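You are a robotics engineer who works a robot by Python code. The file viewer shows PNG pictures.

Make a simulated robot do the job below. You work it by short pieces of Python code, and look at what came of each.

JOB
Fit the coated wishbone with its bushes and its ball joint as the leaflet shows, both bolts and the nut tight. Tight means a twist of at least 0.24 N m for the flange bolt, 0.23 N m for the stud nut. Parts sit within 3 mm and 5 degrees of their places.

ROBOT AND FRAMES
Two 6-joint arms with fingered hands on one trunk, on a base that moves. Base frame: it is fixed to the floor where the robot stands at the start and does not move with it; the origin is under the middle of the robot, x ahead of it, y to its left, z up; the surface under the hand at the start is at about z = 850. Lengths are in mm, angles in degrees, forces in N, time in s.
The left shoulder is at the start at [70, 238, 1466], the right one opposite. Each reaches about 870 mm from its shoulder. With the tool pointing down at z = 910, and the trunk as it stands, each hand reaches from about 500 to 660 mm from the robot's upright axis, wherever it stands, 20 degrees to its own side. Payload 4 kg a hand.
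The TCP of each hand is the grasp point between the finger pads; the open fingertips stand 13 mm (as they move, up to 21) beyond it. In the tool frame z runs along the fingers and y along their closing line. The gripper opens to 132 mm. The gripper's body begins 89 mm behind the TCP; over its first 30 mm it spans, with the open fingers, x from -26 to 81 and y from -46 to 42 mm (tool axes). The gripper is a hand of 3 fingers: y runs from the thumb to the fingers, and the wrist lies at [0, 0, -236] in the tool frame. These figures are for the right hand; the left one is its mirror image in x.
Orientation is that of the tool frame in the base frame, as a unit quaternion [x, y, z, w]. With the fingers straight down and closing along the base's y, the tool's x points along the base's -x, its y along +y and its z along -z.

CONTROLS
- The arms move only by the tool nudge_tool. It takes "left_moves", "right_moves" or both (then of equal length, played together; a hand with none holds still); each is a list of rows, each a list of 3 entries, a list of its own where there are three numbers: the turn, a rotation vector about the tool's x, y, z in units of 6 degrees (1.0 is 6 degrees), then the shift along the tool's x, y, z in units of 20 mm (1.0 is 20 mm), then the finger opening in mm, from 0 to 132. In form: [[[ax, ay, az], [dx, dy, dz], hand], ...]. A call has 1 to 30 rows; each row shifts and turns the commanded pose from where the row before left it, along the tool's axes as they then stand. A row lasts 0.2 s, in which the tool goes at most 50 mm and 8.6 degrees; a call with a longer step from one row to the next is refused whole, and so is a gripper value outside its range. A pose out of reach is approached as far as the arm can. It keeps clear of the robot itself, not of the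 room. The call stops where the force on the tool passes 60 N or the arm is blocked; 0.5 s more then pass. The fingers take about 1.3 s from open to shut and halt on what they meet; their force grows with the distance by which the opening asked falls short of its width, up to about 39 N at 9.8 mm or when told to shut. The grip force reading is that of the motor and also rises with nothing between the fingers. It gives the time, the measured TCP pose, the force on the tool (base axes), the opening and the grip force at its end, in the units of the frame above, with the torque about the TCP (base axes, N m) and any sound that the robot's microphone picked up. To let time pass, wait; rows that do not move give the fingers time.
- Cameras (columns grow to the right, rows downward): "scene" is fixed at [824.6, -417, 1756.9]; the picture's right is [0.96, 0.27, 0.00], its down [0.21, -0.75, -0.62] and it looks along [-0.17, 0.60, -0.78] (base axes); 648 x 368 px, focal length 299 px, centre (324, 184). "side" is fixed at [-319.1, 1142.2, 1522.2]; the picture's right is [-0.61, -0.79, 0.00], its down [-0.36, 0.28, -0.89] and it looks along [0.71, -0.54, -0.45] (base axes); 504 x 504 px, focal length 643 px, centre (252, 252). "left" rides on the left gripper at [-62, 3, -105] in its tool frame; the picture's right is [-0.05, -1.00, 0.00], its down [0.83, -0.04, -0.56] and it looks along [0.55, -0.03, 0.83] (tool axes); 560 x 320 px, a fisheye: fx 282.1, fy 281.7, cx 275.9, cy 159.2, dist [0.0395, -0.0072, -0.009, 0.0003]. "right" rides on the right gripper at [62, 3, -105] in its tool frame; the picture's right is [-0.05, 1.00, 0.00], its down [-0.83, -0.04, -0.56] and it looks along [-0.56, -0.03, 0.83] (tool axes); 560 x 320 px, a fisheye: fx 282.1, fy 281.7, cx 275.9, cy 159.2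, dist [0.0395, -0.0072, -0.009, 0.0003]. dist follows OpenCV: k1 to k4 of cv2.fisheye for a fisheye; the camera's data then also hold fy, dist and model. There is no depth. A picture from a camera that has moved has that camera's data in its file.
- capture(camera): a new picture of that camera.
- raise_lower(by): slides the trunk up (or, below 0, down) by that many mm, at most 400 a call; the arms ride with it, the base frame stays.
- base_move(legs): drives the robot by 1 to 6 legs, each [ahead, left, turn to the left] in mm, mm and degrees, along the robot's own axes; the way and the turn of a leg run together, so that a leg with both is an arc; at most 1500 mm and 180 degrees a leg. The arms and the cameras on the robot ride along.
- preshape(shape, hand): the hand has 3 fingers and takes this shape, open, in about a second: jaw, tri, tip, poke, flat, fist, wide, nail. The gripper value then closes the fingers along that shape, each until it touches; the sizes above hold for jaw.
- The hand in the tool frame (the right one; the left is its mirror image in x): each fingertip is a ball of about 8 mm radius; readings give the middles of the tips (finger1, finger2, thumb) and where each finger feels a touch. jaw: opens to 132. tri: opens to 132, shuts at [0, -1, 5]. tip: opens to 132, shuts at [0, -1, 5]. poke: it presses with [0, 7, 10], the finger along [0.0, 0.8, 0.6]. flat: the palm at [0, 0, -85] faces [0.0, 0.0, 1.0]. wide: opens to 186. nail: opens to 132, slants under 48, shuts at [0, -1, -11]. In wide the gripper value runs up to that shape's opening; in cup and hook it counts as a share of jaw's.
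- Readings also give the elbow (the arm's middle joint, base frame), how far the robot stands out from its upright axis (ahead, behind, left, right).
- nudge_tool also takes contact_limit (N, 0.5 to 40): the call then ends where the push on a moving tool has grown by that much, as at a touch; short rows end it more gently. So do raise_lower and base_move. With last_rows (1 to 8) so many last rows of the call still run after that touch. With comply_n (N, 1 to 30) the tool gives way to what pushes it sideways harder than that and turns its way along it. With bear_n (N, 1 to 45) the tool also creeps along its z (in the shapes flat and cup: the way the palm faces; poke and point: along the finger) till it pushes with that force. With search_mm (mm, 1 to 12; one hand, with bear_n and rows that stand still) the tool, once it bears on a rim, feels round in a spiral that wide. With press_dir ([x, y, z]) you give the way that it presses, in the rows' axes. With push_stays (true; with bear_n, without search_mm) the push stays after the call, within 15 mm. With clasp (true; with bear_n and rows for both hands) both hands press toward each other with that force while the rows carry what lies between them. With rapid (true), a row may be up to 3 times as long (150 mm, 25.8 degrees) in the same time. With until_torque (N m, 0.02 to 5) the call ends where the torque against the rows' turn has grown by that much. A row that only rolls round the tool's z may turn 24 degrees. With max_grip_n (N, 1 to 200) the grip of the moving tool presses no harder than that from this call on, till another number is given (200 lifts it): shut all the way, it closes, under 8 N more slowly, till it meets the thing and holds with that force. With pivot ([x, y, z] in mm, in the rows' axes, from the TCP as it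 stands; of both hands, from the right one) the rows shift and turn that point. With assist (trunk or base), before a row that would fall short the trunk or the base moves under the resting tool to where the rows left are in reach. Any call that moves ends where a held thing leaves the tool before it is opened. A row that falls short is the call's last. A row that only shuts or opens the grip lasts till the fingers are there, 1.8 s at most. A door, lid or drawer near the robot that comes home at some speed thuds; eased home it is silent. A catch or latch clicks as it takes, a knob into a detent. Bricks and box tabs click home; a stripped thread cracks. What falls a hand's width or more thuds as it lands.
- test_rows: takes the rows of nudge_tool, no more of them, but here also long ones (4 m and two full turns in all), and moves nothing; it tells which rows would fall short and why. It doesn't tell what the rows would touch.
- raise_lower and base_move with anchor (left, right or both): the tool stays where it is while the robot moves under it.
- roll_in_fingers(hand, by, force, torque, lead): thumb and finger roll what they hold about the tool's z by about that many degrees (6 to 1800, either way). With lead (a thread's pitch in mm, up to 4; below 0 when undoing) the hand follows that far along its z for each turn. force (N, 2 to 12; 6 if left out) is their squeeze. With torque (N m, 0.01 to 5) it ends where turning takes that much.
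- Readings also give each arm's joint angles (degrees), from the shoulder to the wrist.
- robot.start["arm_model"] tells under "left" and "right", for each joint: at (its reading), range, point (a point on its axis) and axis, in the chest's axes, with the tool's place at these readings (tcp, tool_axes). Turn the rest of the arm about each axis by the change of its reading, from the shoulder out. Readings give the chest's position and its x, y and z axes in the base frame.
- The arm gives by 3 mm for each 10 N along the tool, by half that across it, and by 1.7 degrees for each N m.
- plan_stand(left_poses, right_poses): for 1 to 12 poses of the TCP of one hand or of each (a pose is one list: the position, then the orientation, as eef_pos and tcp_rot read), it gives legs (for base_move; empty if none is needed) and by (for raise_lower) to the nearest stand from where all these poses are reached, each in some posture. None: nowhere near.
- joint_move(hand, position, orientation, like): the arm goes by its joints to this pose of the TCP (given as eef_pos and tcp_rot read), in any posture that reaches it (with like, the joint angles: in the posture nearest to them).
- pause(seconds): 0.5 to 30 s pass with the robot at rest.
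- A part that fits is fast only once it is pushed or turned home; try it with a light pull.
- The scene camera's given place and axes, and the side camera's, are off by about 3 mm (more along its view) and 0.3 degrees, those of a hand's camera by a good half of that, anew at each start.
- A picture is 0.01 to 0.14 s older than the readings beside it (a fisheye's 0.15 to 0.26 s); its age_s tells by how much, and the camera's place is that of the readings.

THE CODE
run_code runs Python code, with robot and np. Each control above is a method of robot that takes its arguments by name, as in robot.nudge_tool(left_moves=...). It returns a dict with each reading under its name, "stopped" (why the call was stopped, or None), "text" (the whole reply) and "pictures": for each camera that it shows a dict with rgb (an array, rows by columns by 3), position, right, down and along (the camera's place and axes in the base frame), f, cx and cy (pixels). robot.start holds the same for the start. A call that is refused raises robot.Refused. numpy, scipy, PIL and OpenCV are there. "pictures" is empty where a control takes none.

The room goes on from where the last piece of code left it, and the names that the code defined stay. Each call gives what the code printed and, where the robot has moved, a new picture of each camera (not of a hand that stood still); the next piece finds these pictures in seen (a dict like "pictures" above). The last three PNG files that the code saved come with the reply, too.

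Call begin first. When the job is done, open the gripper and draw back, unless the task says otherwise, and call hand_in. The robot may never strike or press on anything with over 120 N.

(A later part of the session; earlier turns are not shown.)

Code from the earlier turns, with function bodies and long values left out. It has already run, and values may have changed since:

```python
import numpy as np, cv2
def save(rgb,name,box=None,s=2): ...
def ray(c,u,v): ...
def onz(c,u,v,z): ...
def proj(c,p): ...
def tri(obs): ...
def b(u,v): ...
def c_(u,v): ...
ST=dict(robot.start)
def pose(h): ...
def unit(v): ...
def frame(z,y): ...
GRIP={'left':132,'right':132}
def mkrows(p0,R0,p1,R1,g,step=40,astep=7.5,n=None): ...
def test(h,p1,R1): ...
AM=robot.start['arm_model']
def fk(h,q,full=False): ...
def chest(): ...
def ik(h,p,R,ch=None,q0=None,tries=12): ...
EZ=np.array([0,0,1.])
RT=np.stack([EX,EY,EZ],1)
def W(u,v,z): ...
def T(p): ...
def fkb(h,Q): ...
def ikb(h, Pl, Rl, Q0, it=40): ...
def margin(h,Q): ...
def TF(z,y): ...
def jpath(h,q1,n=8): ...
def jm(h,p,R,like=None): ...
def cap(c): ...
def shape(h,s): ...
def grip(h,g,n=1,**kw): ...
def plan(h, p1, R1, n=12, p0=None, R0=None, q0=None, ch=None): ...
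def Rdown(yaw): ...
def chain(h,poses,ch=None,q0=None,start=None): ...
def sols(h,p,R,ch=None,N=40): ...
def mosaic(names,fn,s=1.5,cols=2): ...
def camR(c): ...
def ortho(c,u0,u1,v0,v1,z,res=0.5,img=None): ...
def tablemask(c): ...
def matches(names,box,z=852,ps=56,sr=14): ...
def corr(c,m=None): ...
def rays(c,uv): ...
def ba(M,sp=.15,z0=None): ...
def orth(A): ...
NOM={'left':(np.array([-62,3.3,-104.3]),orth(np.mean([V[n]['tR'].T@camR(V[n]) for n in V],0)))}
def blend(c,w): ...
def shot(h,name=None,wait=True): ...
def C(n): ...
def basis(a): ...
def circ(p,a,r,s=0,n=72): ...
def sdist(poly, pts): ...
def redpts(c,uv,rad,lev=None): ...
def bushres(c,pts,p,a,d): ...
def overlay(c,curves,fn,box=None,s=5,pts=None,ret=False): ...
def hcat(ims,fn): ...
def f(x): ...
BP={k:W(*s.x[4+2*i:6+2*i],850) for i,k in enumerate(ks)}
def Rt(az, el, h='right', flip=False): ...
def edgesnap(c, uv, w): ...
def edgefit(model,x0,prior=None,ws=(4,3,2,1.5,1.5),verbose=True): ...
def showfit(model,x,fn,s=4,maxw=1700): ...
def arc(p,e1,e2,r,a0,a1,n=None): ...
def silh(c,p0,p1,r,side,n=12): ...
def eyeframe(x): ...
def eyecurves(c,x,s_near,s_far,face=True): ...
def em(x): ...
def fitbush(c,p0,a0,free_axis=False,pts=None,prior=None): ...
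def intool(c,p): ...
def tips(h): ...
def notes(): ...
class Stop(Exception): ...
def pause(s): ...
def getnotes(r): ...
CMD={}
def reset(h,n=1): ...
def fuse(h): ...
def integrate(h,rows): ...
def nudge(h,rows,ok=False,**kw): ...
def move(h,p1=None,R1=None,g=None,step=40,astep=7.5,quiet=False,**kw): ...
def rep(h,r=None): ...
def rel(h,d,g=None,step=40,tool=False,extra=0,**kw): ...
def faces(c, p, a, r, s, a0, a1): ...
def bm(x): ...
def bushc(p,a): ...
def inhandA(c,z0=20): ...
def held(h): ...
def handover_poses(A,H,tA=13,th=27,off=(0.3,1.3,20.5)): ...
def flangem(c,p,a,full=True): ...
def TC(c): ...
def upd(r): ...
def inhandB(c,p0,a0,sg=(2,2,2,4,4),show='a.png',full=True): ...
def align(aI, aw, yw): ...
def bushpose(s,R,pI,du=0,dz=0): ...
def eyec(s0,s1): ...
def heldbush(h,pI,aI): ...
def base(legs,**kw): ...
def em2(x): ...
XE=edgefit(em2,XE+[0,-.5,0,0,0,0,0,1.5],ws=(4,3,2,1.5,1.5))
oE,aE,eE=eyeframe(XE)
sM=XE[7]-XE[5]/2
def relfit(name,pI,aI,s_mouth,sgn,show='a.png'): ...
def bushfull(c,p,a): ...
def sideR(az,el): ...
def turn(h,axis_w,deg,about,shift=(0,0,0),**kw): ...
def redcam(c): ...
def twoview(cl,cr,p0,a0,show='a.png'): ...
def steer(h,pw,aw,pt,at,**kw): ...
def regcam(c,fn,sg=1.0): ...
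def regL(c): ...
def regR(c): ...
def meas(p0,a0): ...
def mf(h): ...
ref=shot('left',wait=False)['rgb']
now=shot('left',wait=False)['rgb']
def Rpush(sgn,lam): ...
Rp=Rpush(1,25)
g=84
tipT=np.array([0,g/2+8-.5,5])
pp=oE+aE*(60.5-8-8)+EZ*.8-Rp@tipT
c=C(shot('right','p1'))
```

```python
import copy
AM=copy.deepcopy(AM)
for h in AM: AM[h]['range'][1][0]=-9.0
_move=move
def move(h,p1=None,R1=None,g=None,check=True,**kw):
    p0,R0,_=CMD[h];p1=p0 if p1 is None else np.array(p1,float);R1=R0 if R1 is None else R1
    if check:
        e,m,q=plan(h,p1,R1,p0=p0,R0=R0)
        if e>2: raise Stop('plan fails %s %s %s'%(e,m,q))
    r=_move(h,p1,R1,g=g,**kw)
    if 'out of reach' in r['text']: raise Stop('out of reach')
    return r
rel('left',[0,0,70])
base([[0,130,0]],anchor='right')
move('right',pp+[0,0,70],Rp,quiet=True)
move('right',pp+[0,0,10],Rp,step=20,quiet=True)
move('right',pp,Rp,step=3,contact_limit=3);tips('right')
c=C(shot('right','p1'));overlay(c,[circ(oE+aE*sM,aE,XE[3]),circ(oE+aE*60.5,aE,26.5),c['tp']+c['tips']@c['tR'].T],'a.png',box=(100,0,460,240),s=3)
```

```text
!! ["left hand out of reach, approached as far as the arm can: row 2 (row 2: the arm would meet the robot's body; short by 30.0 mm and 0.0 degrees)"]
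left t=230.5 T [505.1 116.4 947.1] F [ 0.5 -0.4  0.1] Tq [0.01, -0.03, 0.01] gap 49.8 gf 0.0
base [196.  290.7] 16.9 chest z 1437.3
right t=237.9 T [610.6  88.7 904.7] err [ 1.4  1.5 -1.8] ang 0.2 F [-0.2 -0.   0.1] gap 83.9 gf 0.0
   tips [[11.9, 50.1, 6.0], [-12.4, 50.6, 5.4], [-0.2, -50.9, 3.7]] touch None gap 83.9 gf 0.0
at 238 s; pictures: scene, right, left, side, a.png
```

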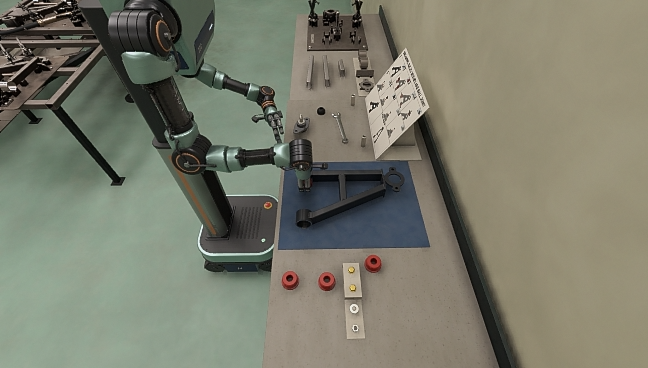

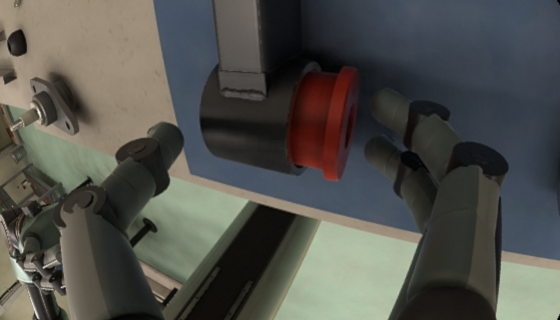

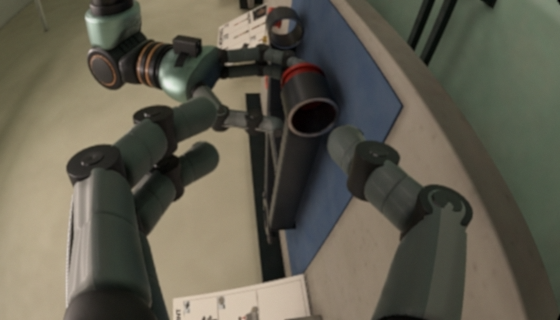

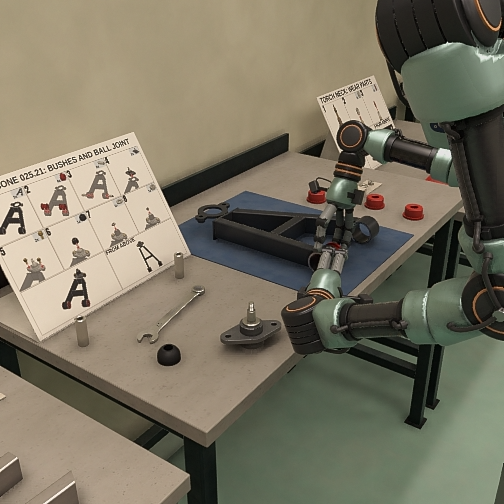

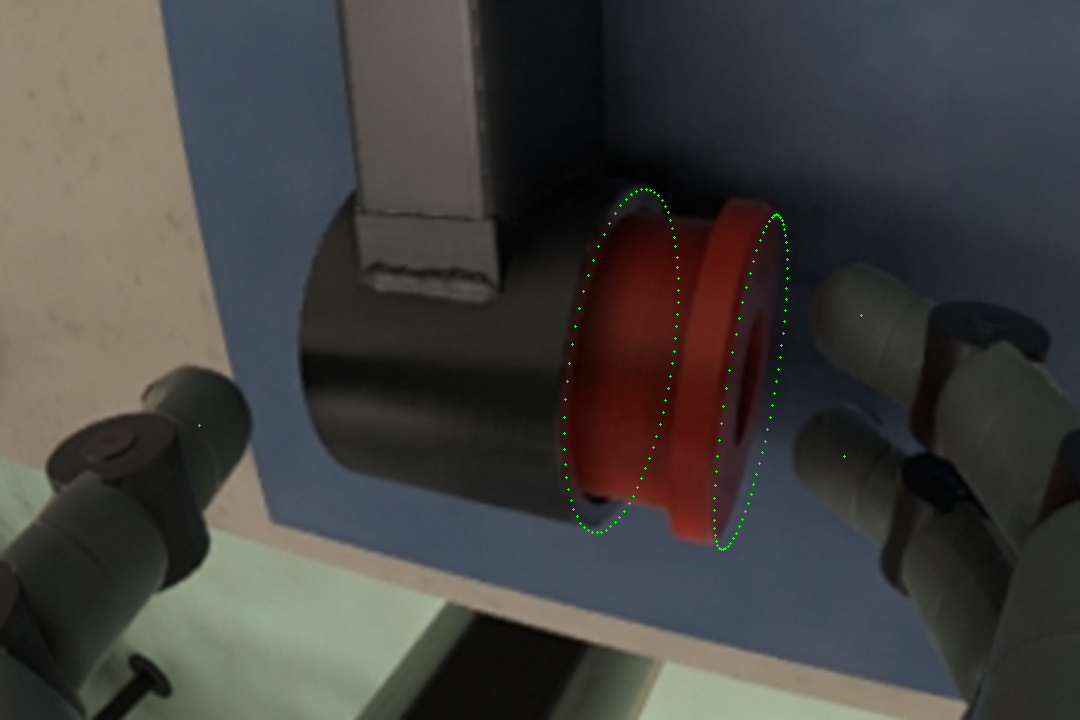

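```python
def steppush(h,d,n,step,fmax,**kw):
    d=unit(d)
    for i in range(n):
        nudge(h,[[[0,0,0],list(CMD[h][1].T@d*step/20),GRIP[h]]]+[[[0,0,0],[0,0,0],GRIP[h]]]*3,**kw)
        F=np.array(ST.get(h+'_mean force',ST[h+'_ft_force']));print(' ',T(pose(h)[0]),T(F),ST[h+'_finger_gap'],ST.get(h+'_touch'))
        if -F@d>fmax: break
ref=shot('left',wait=False)['rgb']
rel('right',T(aE)*6+[0,0,.7])
steppush('right',aE,10,2,6.5)
c=C(shot('right','p2'));overlay(c,[circ(oE+aE*sM,aE,XE[3]),c['tp']+c['tips']@c['tR'].T],'a.png',box=(100,0,460,240),s=3)
```

```text
right t=239.1 T [609.5  95.2 907.1] F [ 0.4 -0.2  0.5] Tq [-0.02, 0.01, 0.02] gap 83.9 gf 0.0
  [609.4  95.9 907.1] [ 0.  0. -0.] 83.9 None
  [611.   99.4 907. ] [ 0.3 -0.   0.2] 84.4 None
  [610.1  99.5 907.2] [-0.1 -0.3  0.2] 84.4 None
  [610.4 101.2 906.8] [ 0.2 -0.1 -0. ] 84.4 None
  [609.6 104.4 907.6] [ 0.   0.  -0.1] 84.4 None
  [609.9 106.7 906.7] [ 0.1 -0.3  0.5] 84.4 None
  [610.  107.7 905.6] [-0.1 -0.6 -0.1] 84.5 None
  [610.7 111.1 907.5] [-0.2 -0.  -0.1] 84.4 None
  [608.4 110.5 908.5] [ 0.1 -0.4  0. ] 84.2 None
  [609.3 113.2 908.6] [ 0.3 -2.2  0. ] 84.5 [[11.4, 45.1, 7.9], [-12.3, 44.9, 8.1], None]
at 249 s; pictures: scene, right, side, a.png
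```

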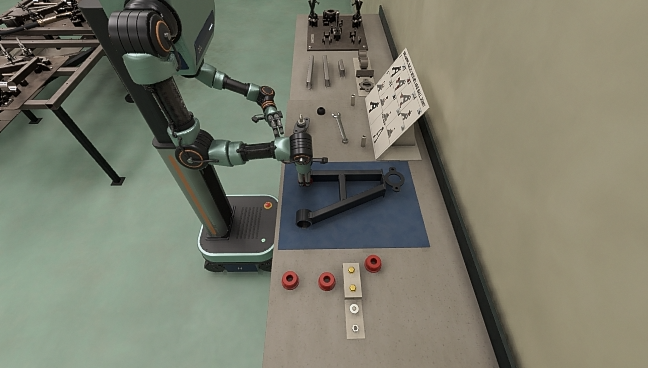

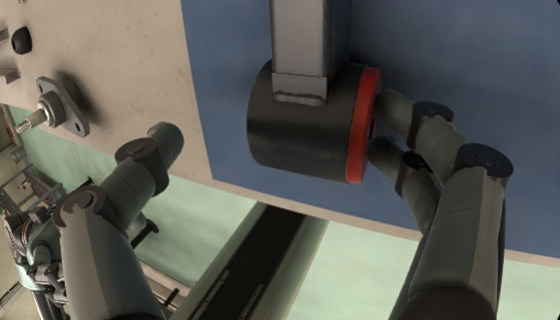

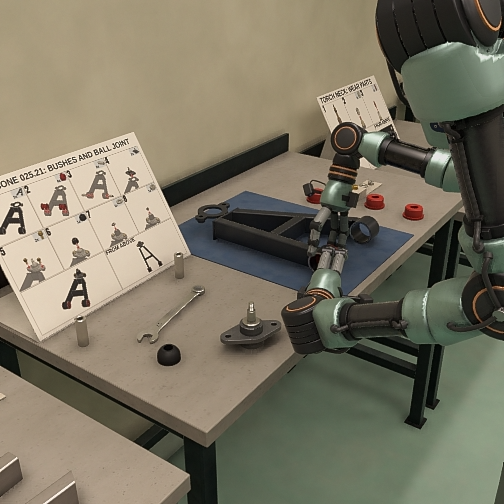

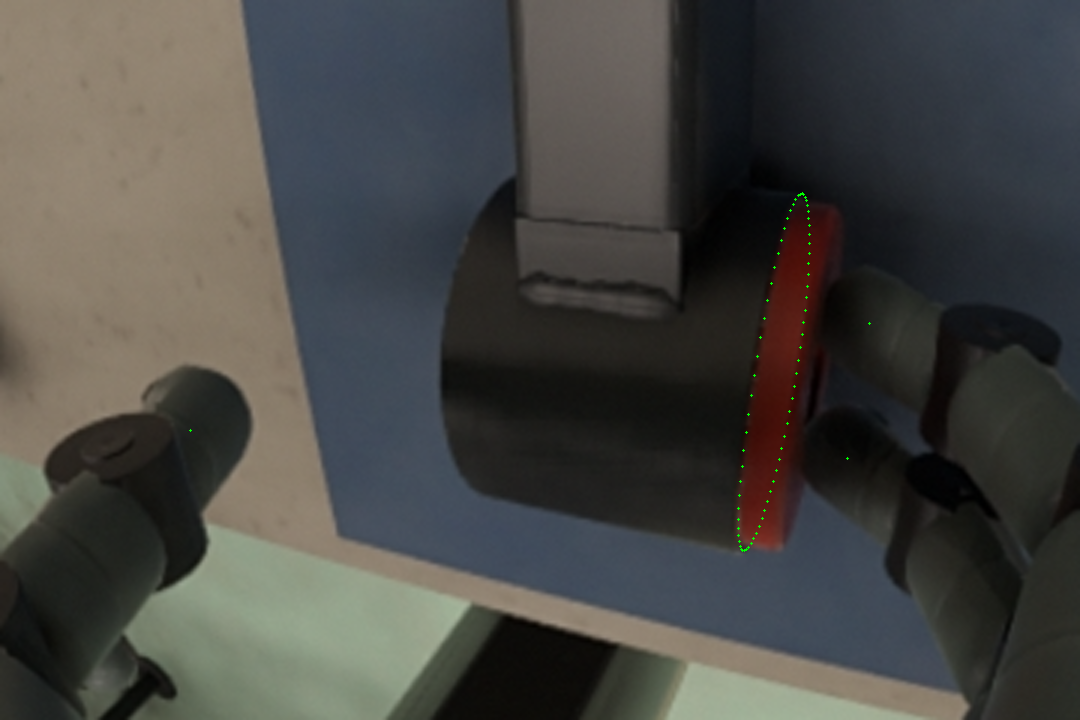

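```python
steppush('right',aE,5,.8,4.5)
c=C(shot('right','p3'));overlay(c,[circ(oE+aE*sM,aE,XE[3])],'a.png',box=(230,40,420,210),s=5)
```

```text
[609.3 112.7 908.5] [ 0.3 -3.7  0.2] 84.6 [[12.2, 44.9, 8.0], [-13.2, 44.4, 8.2], None]
   !! ['heard: snap']
  [609.3 112.8 908.6] [ 0.3 -5.   1.3] 84.6 [[11.4, 43.9, 8.3], [-11.8, 43.1, 7.9], None]
at 251 s; pictures: scene, side, a.png
```

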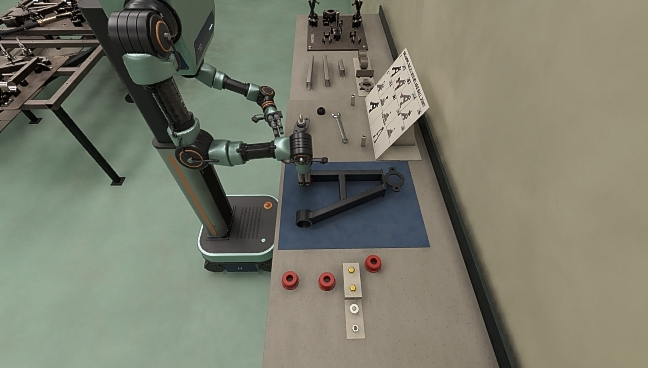

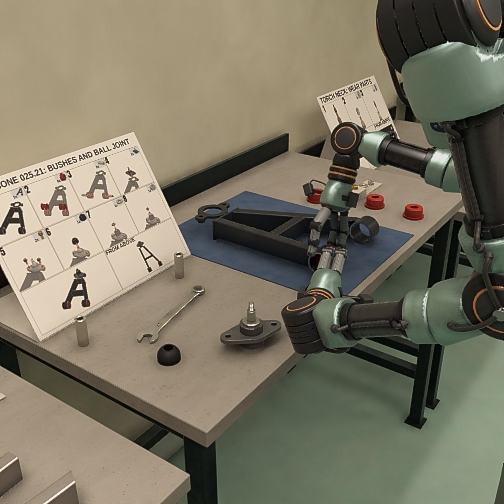

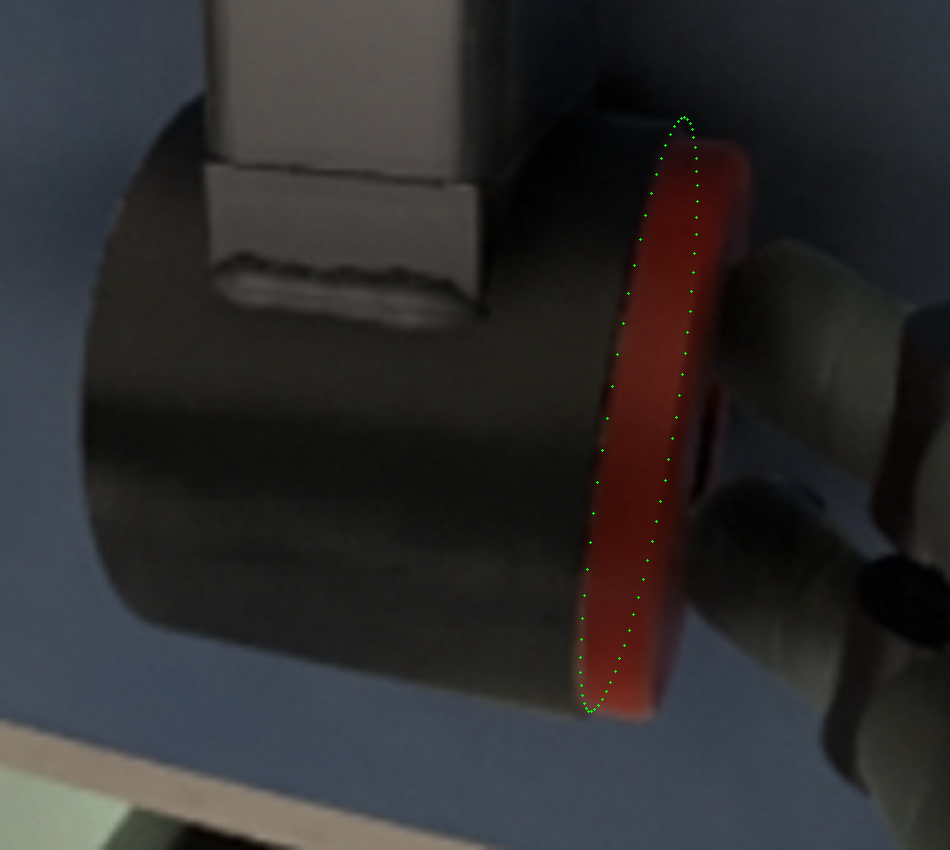

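```python
rel('right',T(aE)*-12,step=6);rel('right',[0,0,60])
cl=C(shot('left','k1'));p,R=pose('right')
cur=[np.array([p+R@[-x,0,-z] for z in range(80,240,10)]) for x in(0,40,60,80)]
overlay(cl,cur,'a.png',s=7)
cs_=cap('side');overlay(cs_,cur,'b.png',s=8)
```

```text
right t=252.1 T [609.4 103.5 908.1] F [ 0.6 -1.   1. ] Tq [-0.01, -0.03, -0.02] gap 81.8 gf 0.2
right t=253.1 T [609.  102.9 968.9] F [-0.  -0.1  0. ] Tq [0.0, 0.0, 0.01] gap 83.0 gf 0.0
at 254 s; pictures: scene, right, side, a.png, b.png
```

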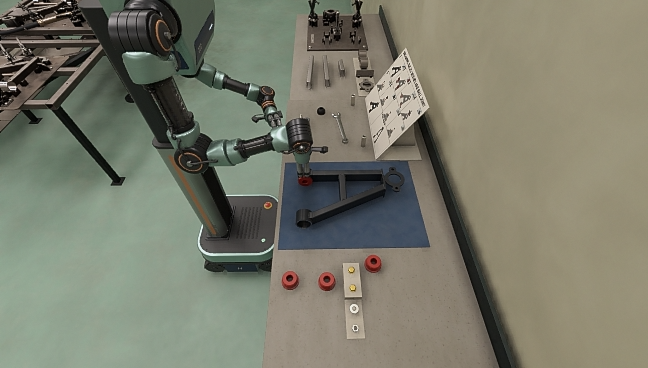

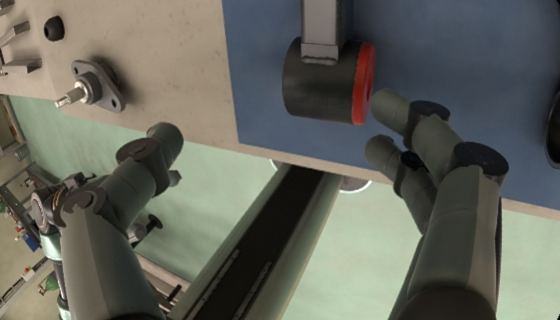

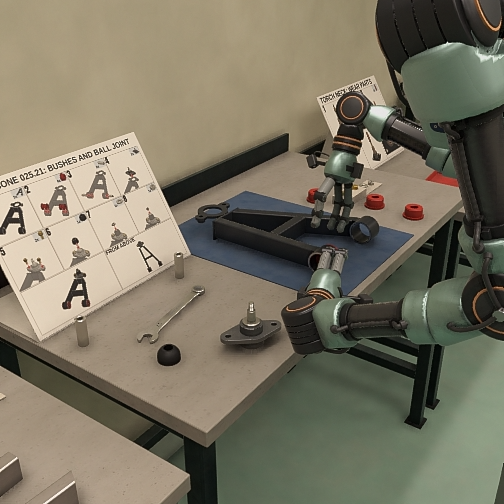

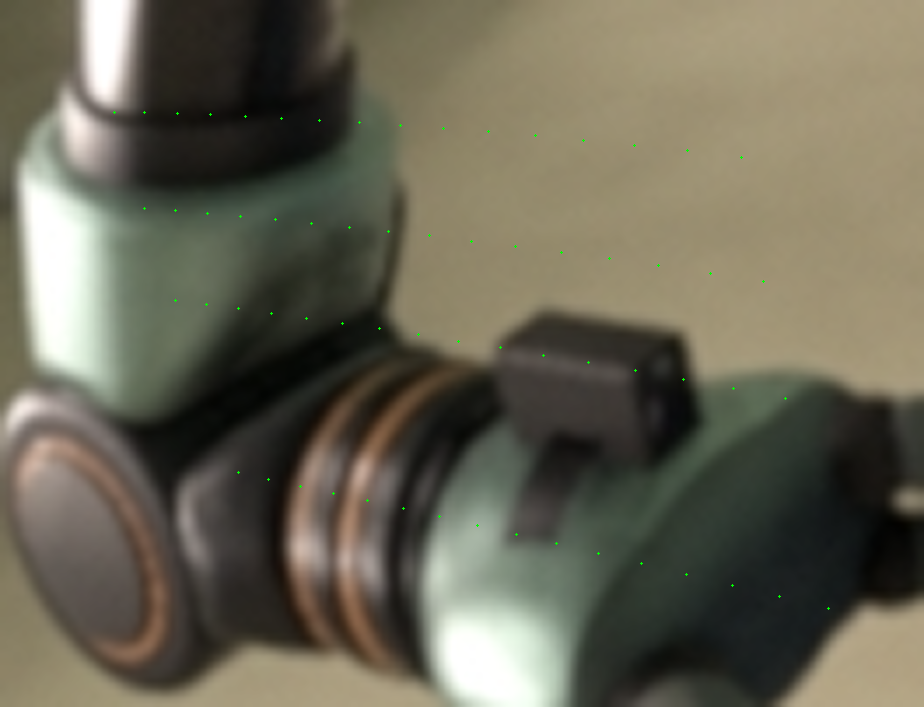

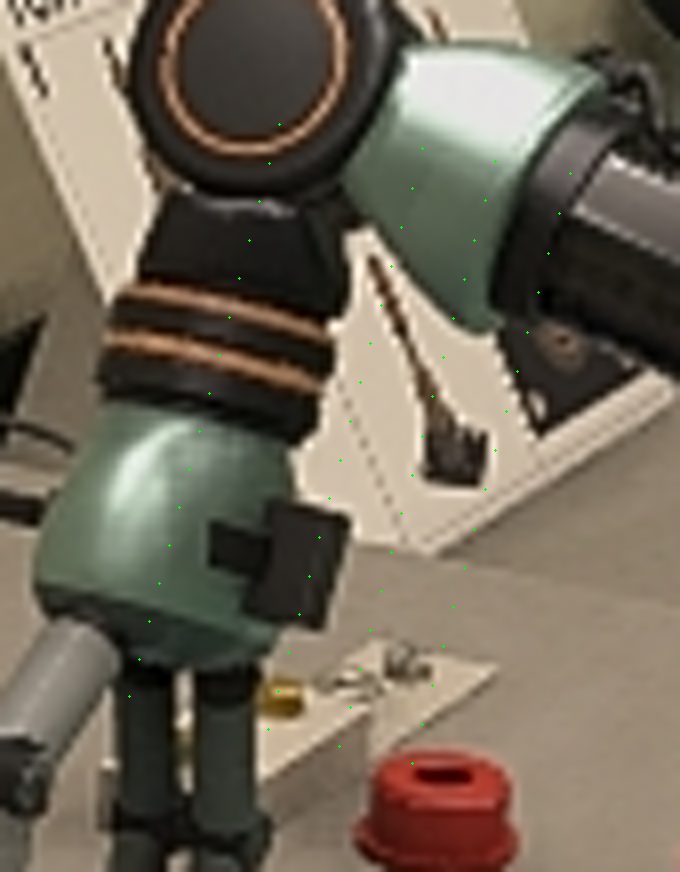

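```python
def bv():
    x,y,hd=ST['robot x, y, heading'];return T([x,y,0])[:2]
def goto(u,v,**kw):
    x,y,hd=ST['robot x, y, heading'];d=W(u,v,0)[:2]-[x,y];a=np.radians(hd)
    return base([[float(d[0]*np.cos(a)+d[1]*np.sin(a)),float(-d[0]*np.sin(a)+d[1]*np.cos(a)),float(16.86-hd)]],**kw)
rel('left',[0,60,0])
move('left',W(530,400,1020),quiet=True)
move('left',W(600,450,1010),Rt(-90,20,'left'),g=76)
move('right',W(610,20,1010),Rpush(1,10),quiet=True)
move('right',W(660,0,1000),Rdown(0),quiet=True)
move('right',W(680,0,990),Rdown(90),g=76)
goto(196,-10)
def pick_bush(h,key,R):
    p=BP[key];move(h,p+[0,0,100],R,quiet=True);move(h,p+[0,0,50],R,quiet=True)
    c=C(shot(h));p,a=fitbush(c,p,EZ,prior=[5,5,.5,.1,.1]);pt=intool(c,p);print('in tool',pt)
    ct=TC(c if False else dict(c,hand=h));return p,pt
p,pt_=pick_bush('right','R2',Rdown(90))
```

```text
left t=254.4 T [506.4 309.2 946. ] F [0.3 0.6 0. ] Tq [0.06, -0.01, -0.03] gap 49.8 gf 0.0
left t=258.5 T [ 599.8  451.4 1009.7] err [-0.2  1.4 -0.3] ang 0.3 F [-0.6 -0.1  0.4] gap 74.7 gf 0.0
Traceback (most recent call last):
  File "code65", line 11, in <module>
    move('right',W(660,0,1000),Rdown(0),quiet=True)
    ~~~~^^^^^^^^^^^^^^^^^^^^^^^^^^^^^^^^^^^^^^^^^^^
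  File "code61", line 10, in move
    if e>2: raise Stop('plan fails %s %s %s'%(e,m,q))
            ^^^^^^^^^^^^^^^^^^^^^^^^^^^^^^^^^^^^^^^^^
Stop: plan fails 8.5 0.0 [  11.9    9.8    0.   102.4   10.4 -114.1    2. ]
at 259 s; pictures: scene, right, left, side
```

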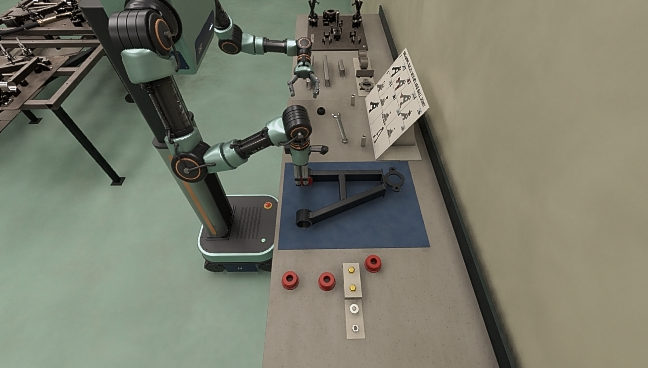

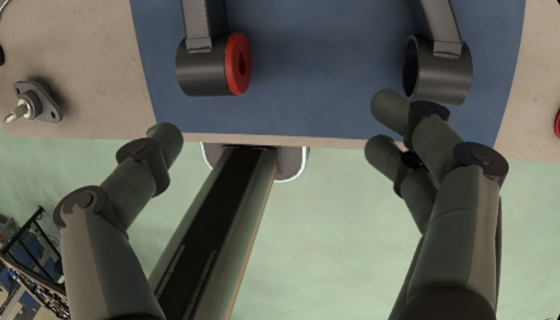

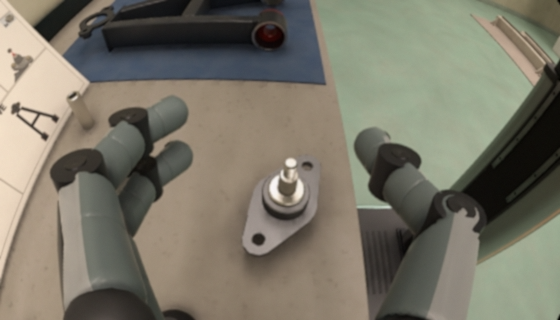

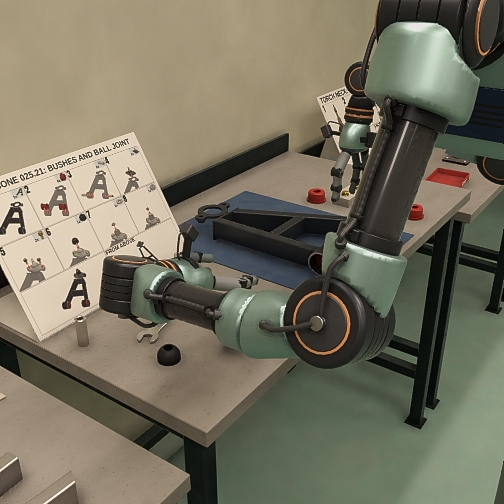

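```python
move('right',W(660,-10,975),Rdown(0),quiet=True)
move('right',W(680,-10,970),Rdown(90),g=76)
goto(196,-10)
def pick_look(h,key,R):
    p=BP[key];move(h,p+[0,0,100],R,quiet=True);move(h,p+[0,0,50],R,quiet=True)
    c0=shot(h);ct=TC(c0);Rt_=c0['tR'];pt,a=fitbush(ct,Rt_.T@(p-c0['tp']),Rt_.T@EZ,prior=[5,5,.7,.1,.1]);print('in tool',pt)
    overlay(ct,bushc(pt,a),'a.png',s=4);return pt
pt_=pick_look('right','R2',Rdown(90))
```

```text
right t=265.5 T [679.9  -8.7 970.3] err [-0.1  1.3  0.3] ang 0.2 F [0.2 0.2 0.7] gap 75.3 gf 0.0
base [197.4  -4.8] 16.8 chest z 1437.0
bush fit d [-1.08, -0.26, 2.22, 0.03, 0.01] rms 0.76 284
in tool [-0.2 -0.3 52.1]
at 271 s; pictures: scene, right, left, side, a.png
```

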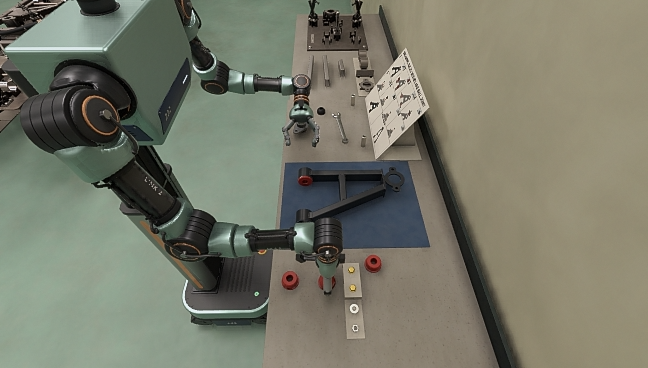

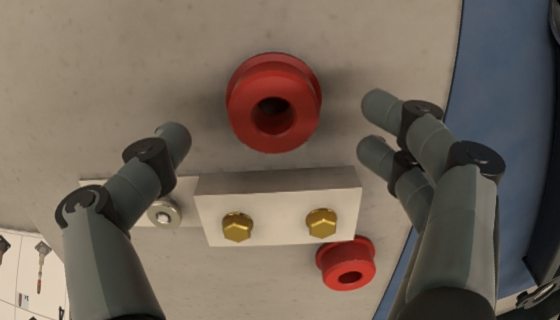

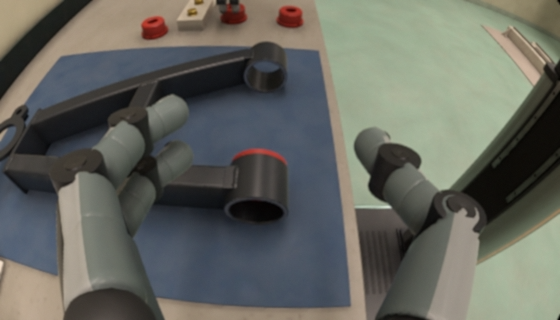

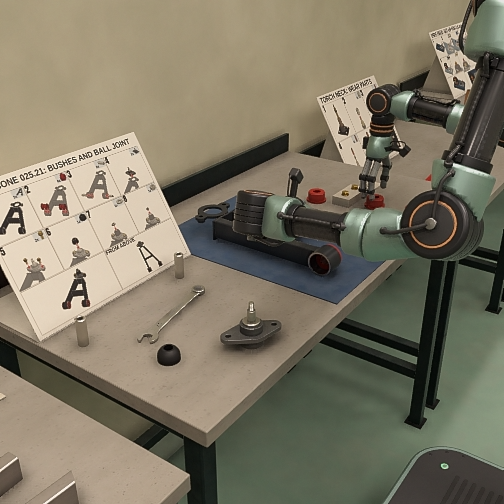

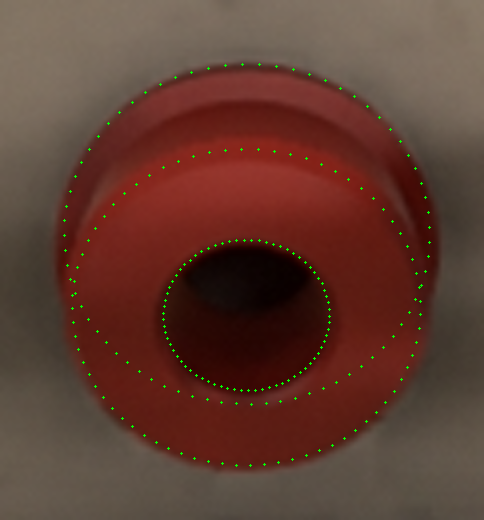

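```python
def pick_grip(h,pt):
    p,R,_=CMD[h];zt=p[2]-850;k=(pt[2]-zt)/ (pt[2]+104.3);x=pt[0]+k*(NOM[h][0][0]-pt[0])
    tgt=p+R@[x,pt[1]-1.5,0];tgt[2]=870.3
    move(h,tgt+[0,0,6],step=15,quiet=True);move(h,tgt,step=3,contact_limit=3)
    grip(h,0,max_grip_n=15);tips(h)
    rel(h,[0,0,5]);held(h);pause(1);rel(h,[0,0,40],step=10);held(h)
pick_grip('right',pt_)
H=W(605,-5,978);a,pA,RA,pB,RB=handover_poses('right',H,tA=15,th=29,off=(0,1.4,20.3))
RmR=frame(RT@[0,.7,-.7],RT@[0,.7,.7])
move('left',W(605,120,985),RB,quiet=True)
move('right',W(660,-270,965),Rdown(90),step=15,quiet=True);held('right')
move('right',W(620,-180,980),RmR,step=15,astep=5,quiet=True);held('right')
move('right',pA,RA,step=15,astep=5);held('right')
move('left',pB-40*a,RB,g=76)
c=C(shot('left','h1'));pl,Rl_,_=CMD['right'];Hb=pl+Rl_@[0,1.4,20.3];ab=-Rl_[:,2]
p,a_=inhandB(c,Hb,ab,sg=(1.5,1.5,1.5,1,1),full=False);print(T(p-Hb))
```

```text
right t=272.3 T [ 682.4 -300.5  869.3] err [-0.7 -0.3 -1. ] ang 0.1 F [ 0.2  0.1 -0.6] gap 75.3 gf 0.0
   tips [[12.1, 26.8, 4.9], [-12.6, 28.0, 5.0], [0.1, -27.0, 4.1]] touch [[10.1, 21.9, 5.0], [-10.5, 23.5, 4.6], [-0.6, -21.0, 4.5]] gap 38.9 gf 14.6
right t=274.7 T [ 683.4 -300.1  873.5] F [ 0.5 -0.  -1. ] Tq [0.06, 0.01, 0.02] gap 38.0 gf 14.4
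    right gap 38.0 touch [[8.9, 22.6, 7.5], [-9.4, 22.1, 5.7], [-0.7, -21.3, 4.0]]
right t=277.0 T [ 682.9 -301.7  914.4] F [ 0.4 -0.4 -0.2] Tq [0.0, 0.01, -0.03] gap 38.0 gf 15.4
    right gap 38.0 touch [[9.7, 23.3, 6.5], [-9.6, 23.1, 4.9], [-0.6, -20.8, 3.9]]
    right gap 38.0 touch [[9.7, 21.8, 6.5], [-10.1, 23.3, 4.9], [-0.7, -20.4, 3.6]]
    right gap 38.1 touch [[9.5, 22.5, 7.3], [-9.8, 22.7, 4.9], [-0.6, -20.7, 4.0]]
right t=284.3 T [603.9 -26.5 983.3] err [-1.1 -1.5  1.4] ang 0.2 F [-0.7  0.4 -0.5] gap 38.1 gf 15.2
    right gap 38.1 touch [[9.7, 22.5, 6.8], [-9.1, 23.5, 4.9], [-0.2, -21.7, 4.2]]
left t=285.5 T [604.6  35.4 969. ] err [ 0.5 -0.2 -0.4] ang 0.2 F [-1.   0.3  0.4] gap 74.7 gf 0.0
fit [1.69, -1.43, 0.78, -0.51, -0.76] rms 0.56 n 81
[ 1.2 -1.9  0.8]
at 286 s; pictures: scene, right, left, side, a.png
```

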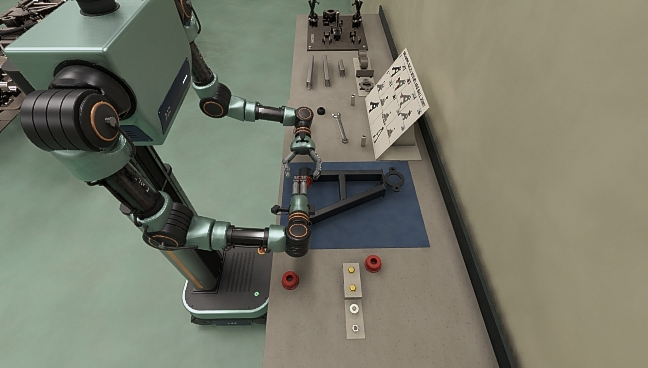

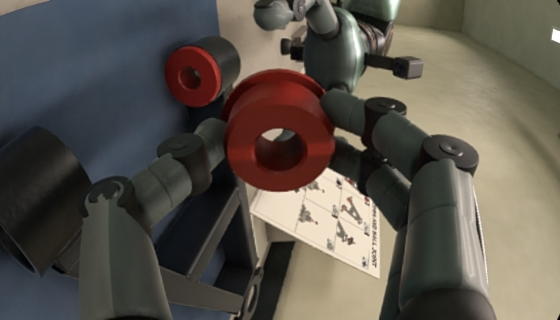

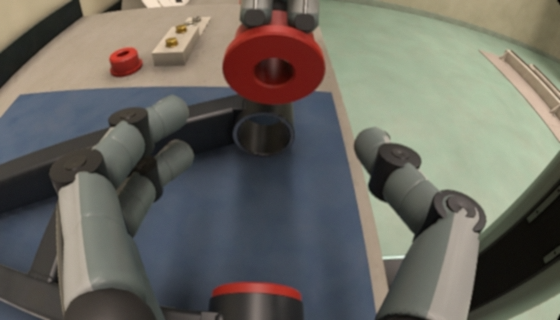

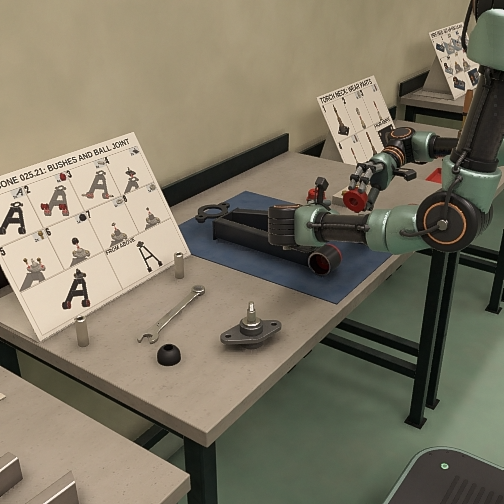

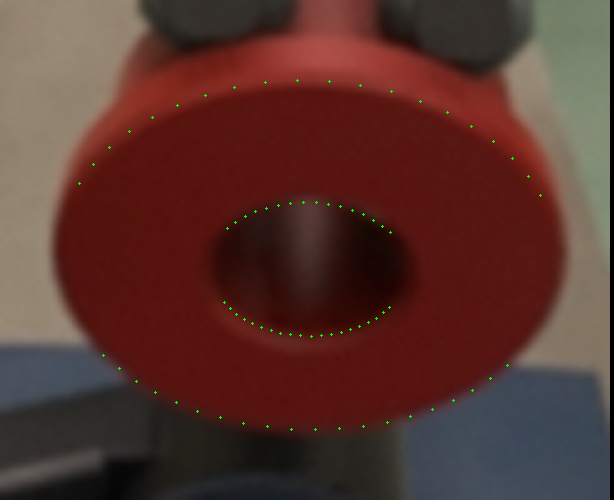

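```python
def take_flange(B,pB,RB,a,H,sthumb=3.3):
    move(B,pB,RB,step=10,quiet=True);aB=RB.T@a;pe=RB.T@(H-pB)
    for it in range(3):
        c=TC(shot(B));p,a_=inhandB(c,pe,aB,sg=(1.5,3,1.5,.5,.5),full=False)
        p=p-1.0*unit(p-c['position']);e=p+sthumb*aB-np.array([0,.9,4.4]);print('err in tool',e)
        if np.linalg.norm(e)<1.0: break
        rel(B,e*.9,tool=True);pe=p-e*.9
    grip(B,0,max_grip_n=7,n=2);tips(B)
    tc=np.array(ST[B+'_touch'],float);tp=np.array(ST[B+'_fingertips']);print('contact offsets along axis',(tc-tp)@aB,'touch a',tc@aB)
    return p,aB
pI,aI=take_flange('left',pB,RB,a,H)
```

```text
fit [-1.79, -0.2, 1.53, 0.3, 0.57] rms 0.61 n 54
err in tool [-2.7 -0.2  1.5]
left t=288.1 T [602.8  -6.4 980.4] F [0.5 0.3 0.2] Tq [0.01, 0.03, -0.02] gap 74.7 gf 0.0
fit [0.19, 1.17, 1.94, 0.73, 0.25] rms 0.55 n 77
err in tool [-0.6  1.2  1.2]
left t=289.3 T [604.1  -6.8 981.9] F [0.2 0.2 0.2] Tq [-0.02, 0.01, 0.02] gap 74.7 gf 0.0
fit [0.24, 0.43, -0.57, 0.31, 0.44] rms 0.63 n 80
err in tool [-0.3  0.5 -1.3]
left t=290.1 T [605.8  -6.2 982.1] F [-0.8  0.   0.2] Tq [0.02, 0.02, 0.01] gap 74.7 gf 0.0
   tips [[-12.3, 28.8, 5.2], [12.0, 30.0, 5.8], [-0.1, -34.2, 4.0]] touch [[-8.3, 24.1, 2.2], [9.9, 24.4, 5.9], [1.0, -26.7, 5.5]] gap 46.2 gf 6.6
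contact offsets along axis [-4.6  1.1  0.8] touch a [5.9 0.4 4.3]
at 292 s; pictures: scene, left, side, a.png
```

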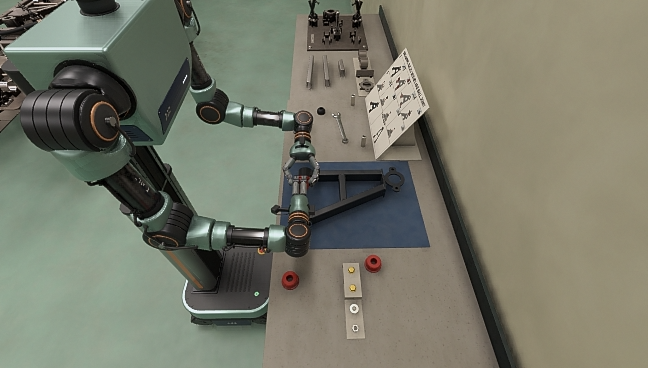

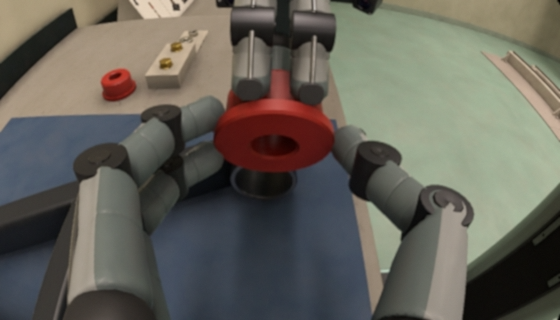

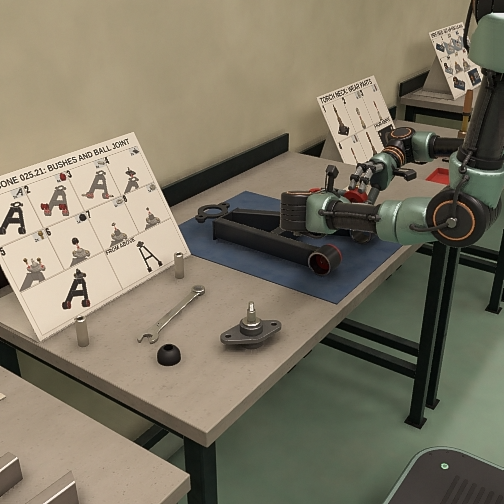

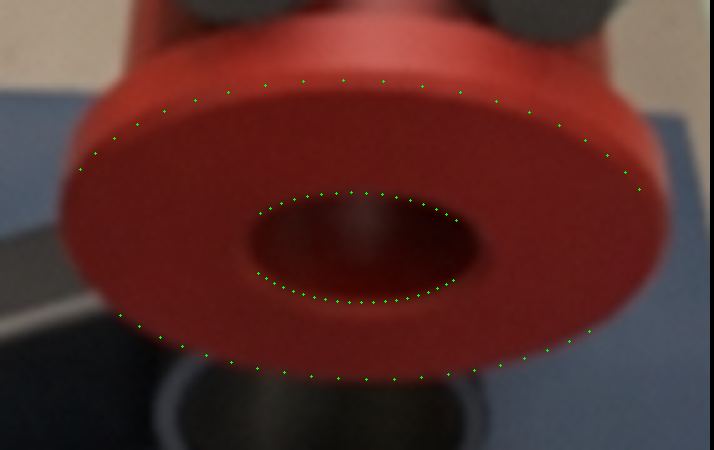

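```python
def sideR(h,az,el):
    z=np.array([np.cos(np.radians(az))*np.cos(np.radians(el)),np.sin(np.radians(az))*np.cos(np.radians(el)),-np.sin(np.radians(el))])
    return TF(z,[0,0,1])
def twoview(cl,cr,p0,a0,sM,sgn,show='a.png'):
    a,e1,e2=basis(a0);rl,rr=redcam(cl),redcam(cr)
    def un(x): return p0+x[:3],unit(a+np.radians(x[3])*e1+np.radians(x[4])*e2)
    def m(x):
        p,a=un(x);up=unit(EZ-a*a[2]);e=unit(np.cross(a,up))*np.sign(np.cross(a,up)@eE)
        return [(rl,silh(cl,p+a*12,p+a*22,22.8,EZ,10)),(rl,arc(p+a*1,e,up,26.6,95,140)),(rl,arc(p+a*1,e,up,26.6,205,240,6)),(cl,arc(p+a*5.8,e,up,26.6,110,155))]+[bushfull(cr,p,a)[i] for i in(0,1,2,3)]+[bushfull(rr,p,a)[4],(rr,silh(cr,p+a*11,p+a*22,22.8,-eE,8))]
    x=edgefit(m,np.zeros(5),prior=lambda x:x/np.array([2,2,2,5,5]),ws=(4,3,2,1.5));p,a=un(x)
    hcat([overlay(c,[k for cc,k in m(x) if cc['position'] is c['position']]+[arc(oE+aE*sM,eE,EZ,XE[3],40,200)],None,s=s) for c,s in((cl,7),(cr,5))],show)
    Bm=np.stack([eE,aE*sgn,EZ]);o=oE+aE*sM;print('flange',Bm@(p-o),'nose',Bm@(p+25.5*a-o),'axis',Bm@a*57.3);return p,a
def meas(A,B,p0,a0,sM,sgn):
    d=aE*sgn;o=oE+aE*sM
    cl=regcam(C(shot(A,'side_')),lambda c:[arc(o+d*XE[5],eE,EZ,XE[3],100,170),silh(c,o+d*4,o+d*40,XE[3],EZ),arc(o,eE,EZ,XE[3],130,200)],sg=.7)
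    cr=regcam(C(shot(B,'top_',wait=False)),lambda c:[arc(o,eE,EZ,XE[3],40,170),silh(c,o+d*4,o+d*25,XE[3],-eE)],sg=.7)
    return twoview(cl,cr,p0,a0,sM,sgn)
def release_A(A,B):
    grip(A,0,max_grip_n=2,n=2);grip(A,42,n=2,ok=True);grip(A,60,ok=True);held(B)
    rel(A,[0,0,-60],tool=True,step=30)
def lineup(A,B,pI,aI,sM,sgn,gap=4):
    d=aE*sgn
    Rs=sideR(A,72*sgn*-1,8);ps=W(415,sM+45*sgn,925)-Rs@NOM[A][0]
    move(A,W(500,T(CMD[A][0])[1],990),Rs,g=50,quiet=True,astep=8.4)
    c=TC(shot(B));pI,aI=inhandB(c,pI,aI,show='b.png');pI=pI-1.0*unit(pI-c['position']);print('in hand',pI,np.degrees(np.arccos(aI[2])))
    at=unit(d-np.radians(1.0)*EZ);pt=oE+aE*sM-d*(25.5+gap)+EZ*1.4
    R=align(aI,at,eE)
    move(B,pt-R@pI-d*6+[0,0,25],R,step=20,astep=6,quiet=True);move(B,pt-R@pI,R,step=8,quiet=True);held(B)
    move(A,ps+[0,0,30],Rs,quiet=True);move(A,ps,Rs,step=15,quiet=True)
    pw,aw=meas(A,B,pt,at,sM,sgn);return pw,aw,pt,at
base([[0,-50,0]]);held('left');held('right')
release_A('right','left')
sM=XE[6]+XE[5]/2;sgn=-1
pw,aw,pt,at=lineup('right','left',pI,aI,sM,sgn)
```

```text
base [197.  -56.1] 17.1 chest z 1437.6
    left gap 45.2 touch [[-7.7, 24.1, 1.6], [9.9, 24.3, 6.0], [1.0, -27.5, 4.6]]
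    right gap 37.5 touch [[8.5, 22.9, 8.2], [-9.9, 22.2, 4.8], [-0.7, -21.1, 4.2]]
    left gap 45.3 touch [[-7.9, 24.4, 1.9], [9.6, 25.5, 5.9], [0.8, -26.5, 4.7]]
right t=296.8 T [ 603.4 -133.5  998.4] F [ 0.4 -0.   0.8] Tq [-0.03, -0.01, 0.02] gap 58.9 gf 0.0
fit [0.6, -1.76, 1.9, 2.03, 2.44] rms 0.59 n 111
in hand [ 1.3 -0.3  1.3] 31.493970305485526
    left gap 44.9 touch [[-8.0, 23.9, 2.5], [9.5, 25.2, 5.8], [0.9, -27.3, 5.2]]
fit [0.02, -0.16, -0.58] rms 0.74 n 20
fit [-0.98, -0.51, 1.47] rms 0.82 n 36
fit [-0.37, 0.9, -1.01, -1.19, -0.77] rms 0.58 n 131
flange [ -0.1 -30.5   0.4] nose [ 0.4 -5.   0.3] axis [ 1.2 57.3 -0.2]
at 305 s; pictures: scene, right, left, side, b.png, a.png
```

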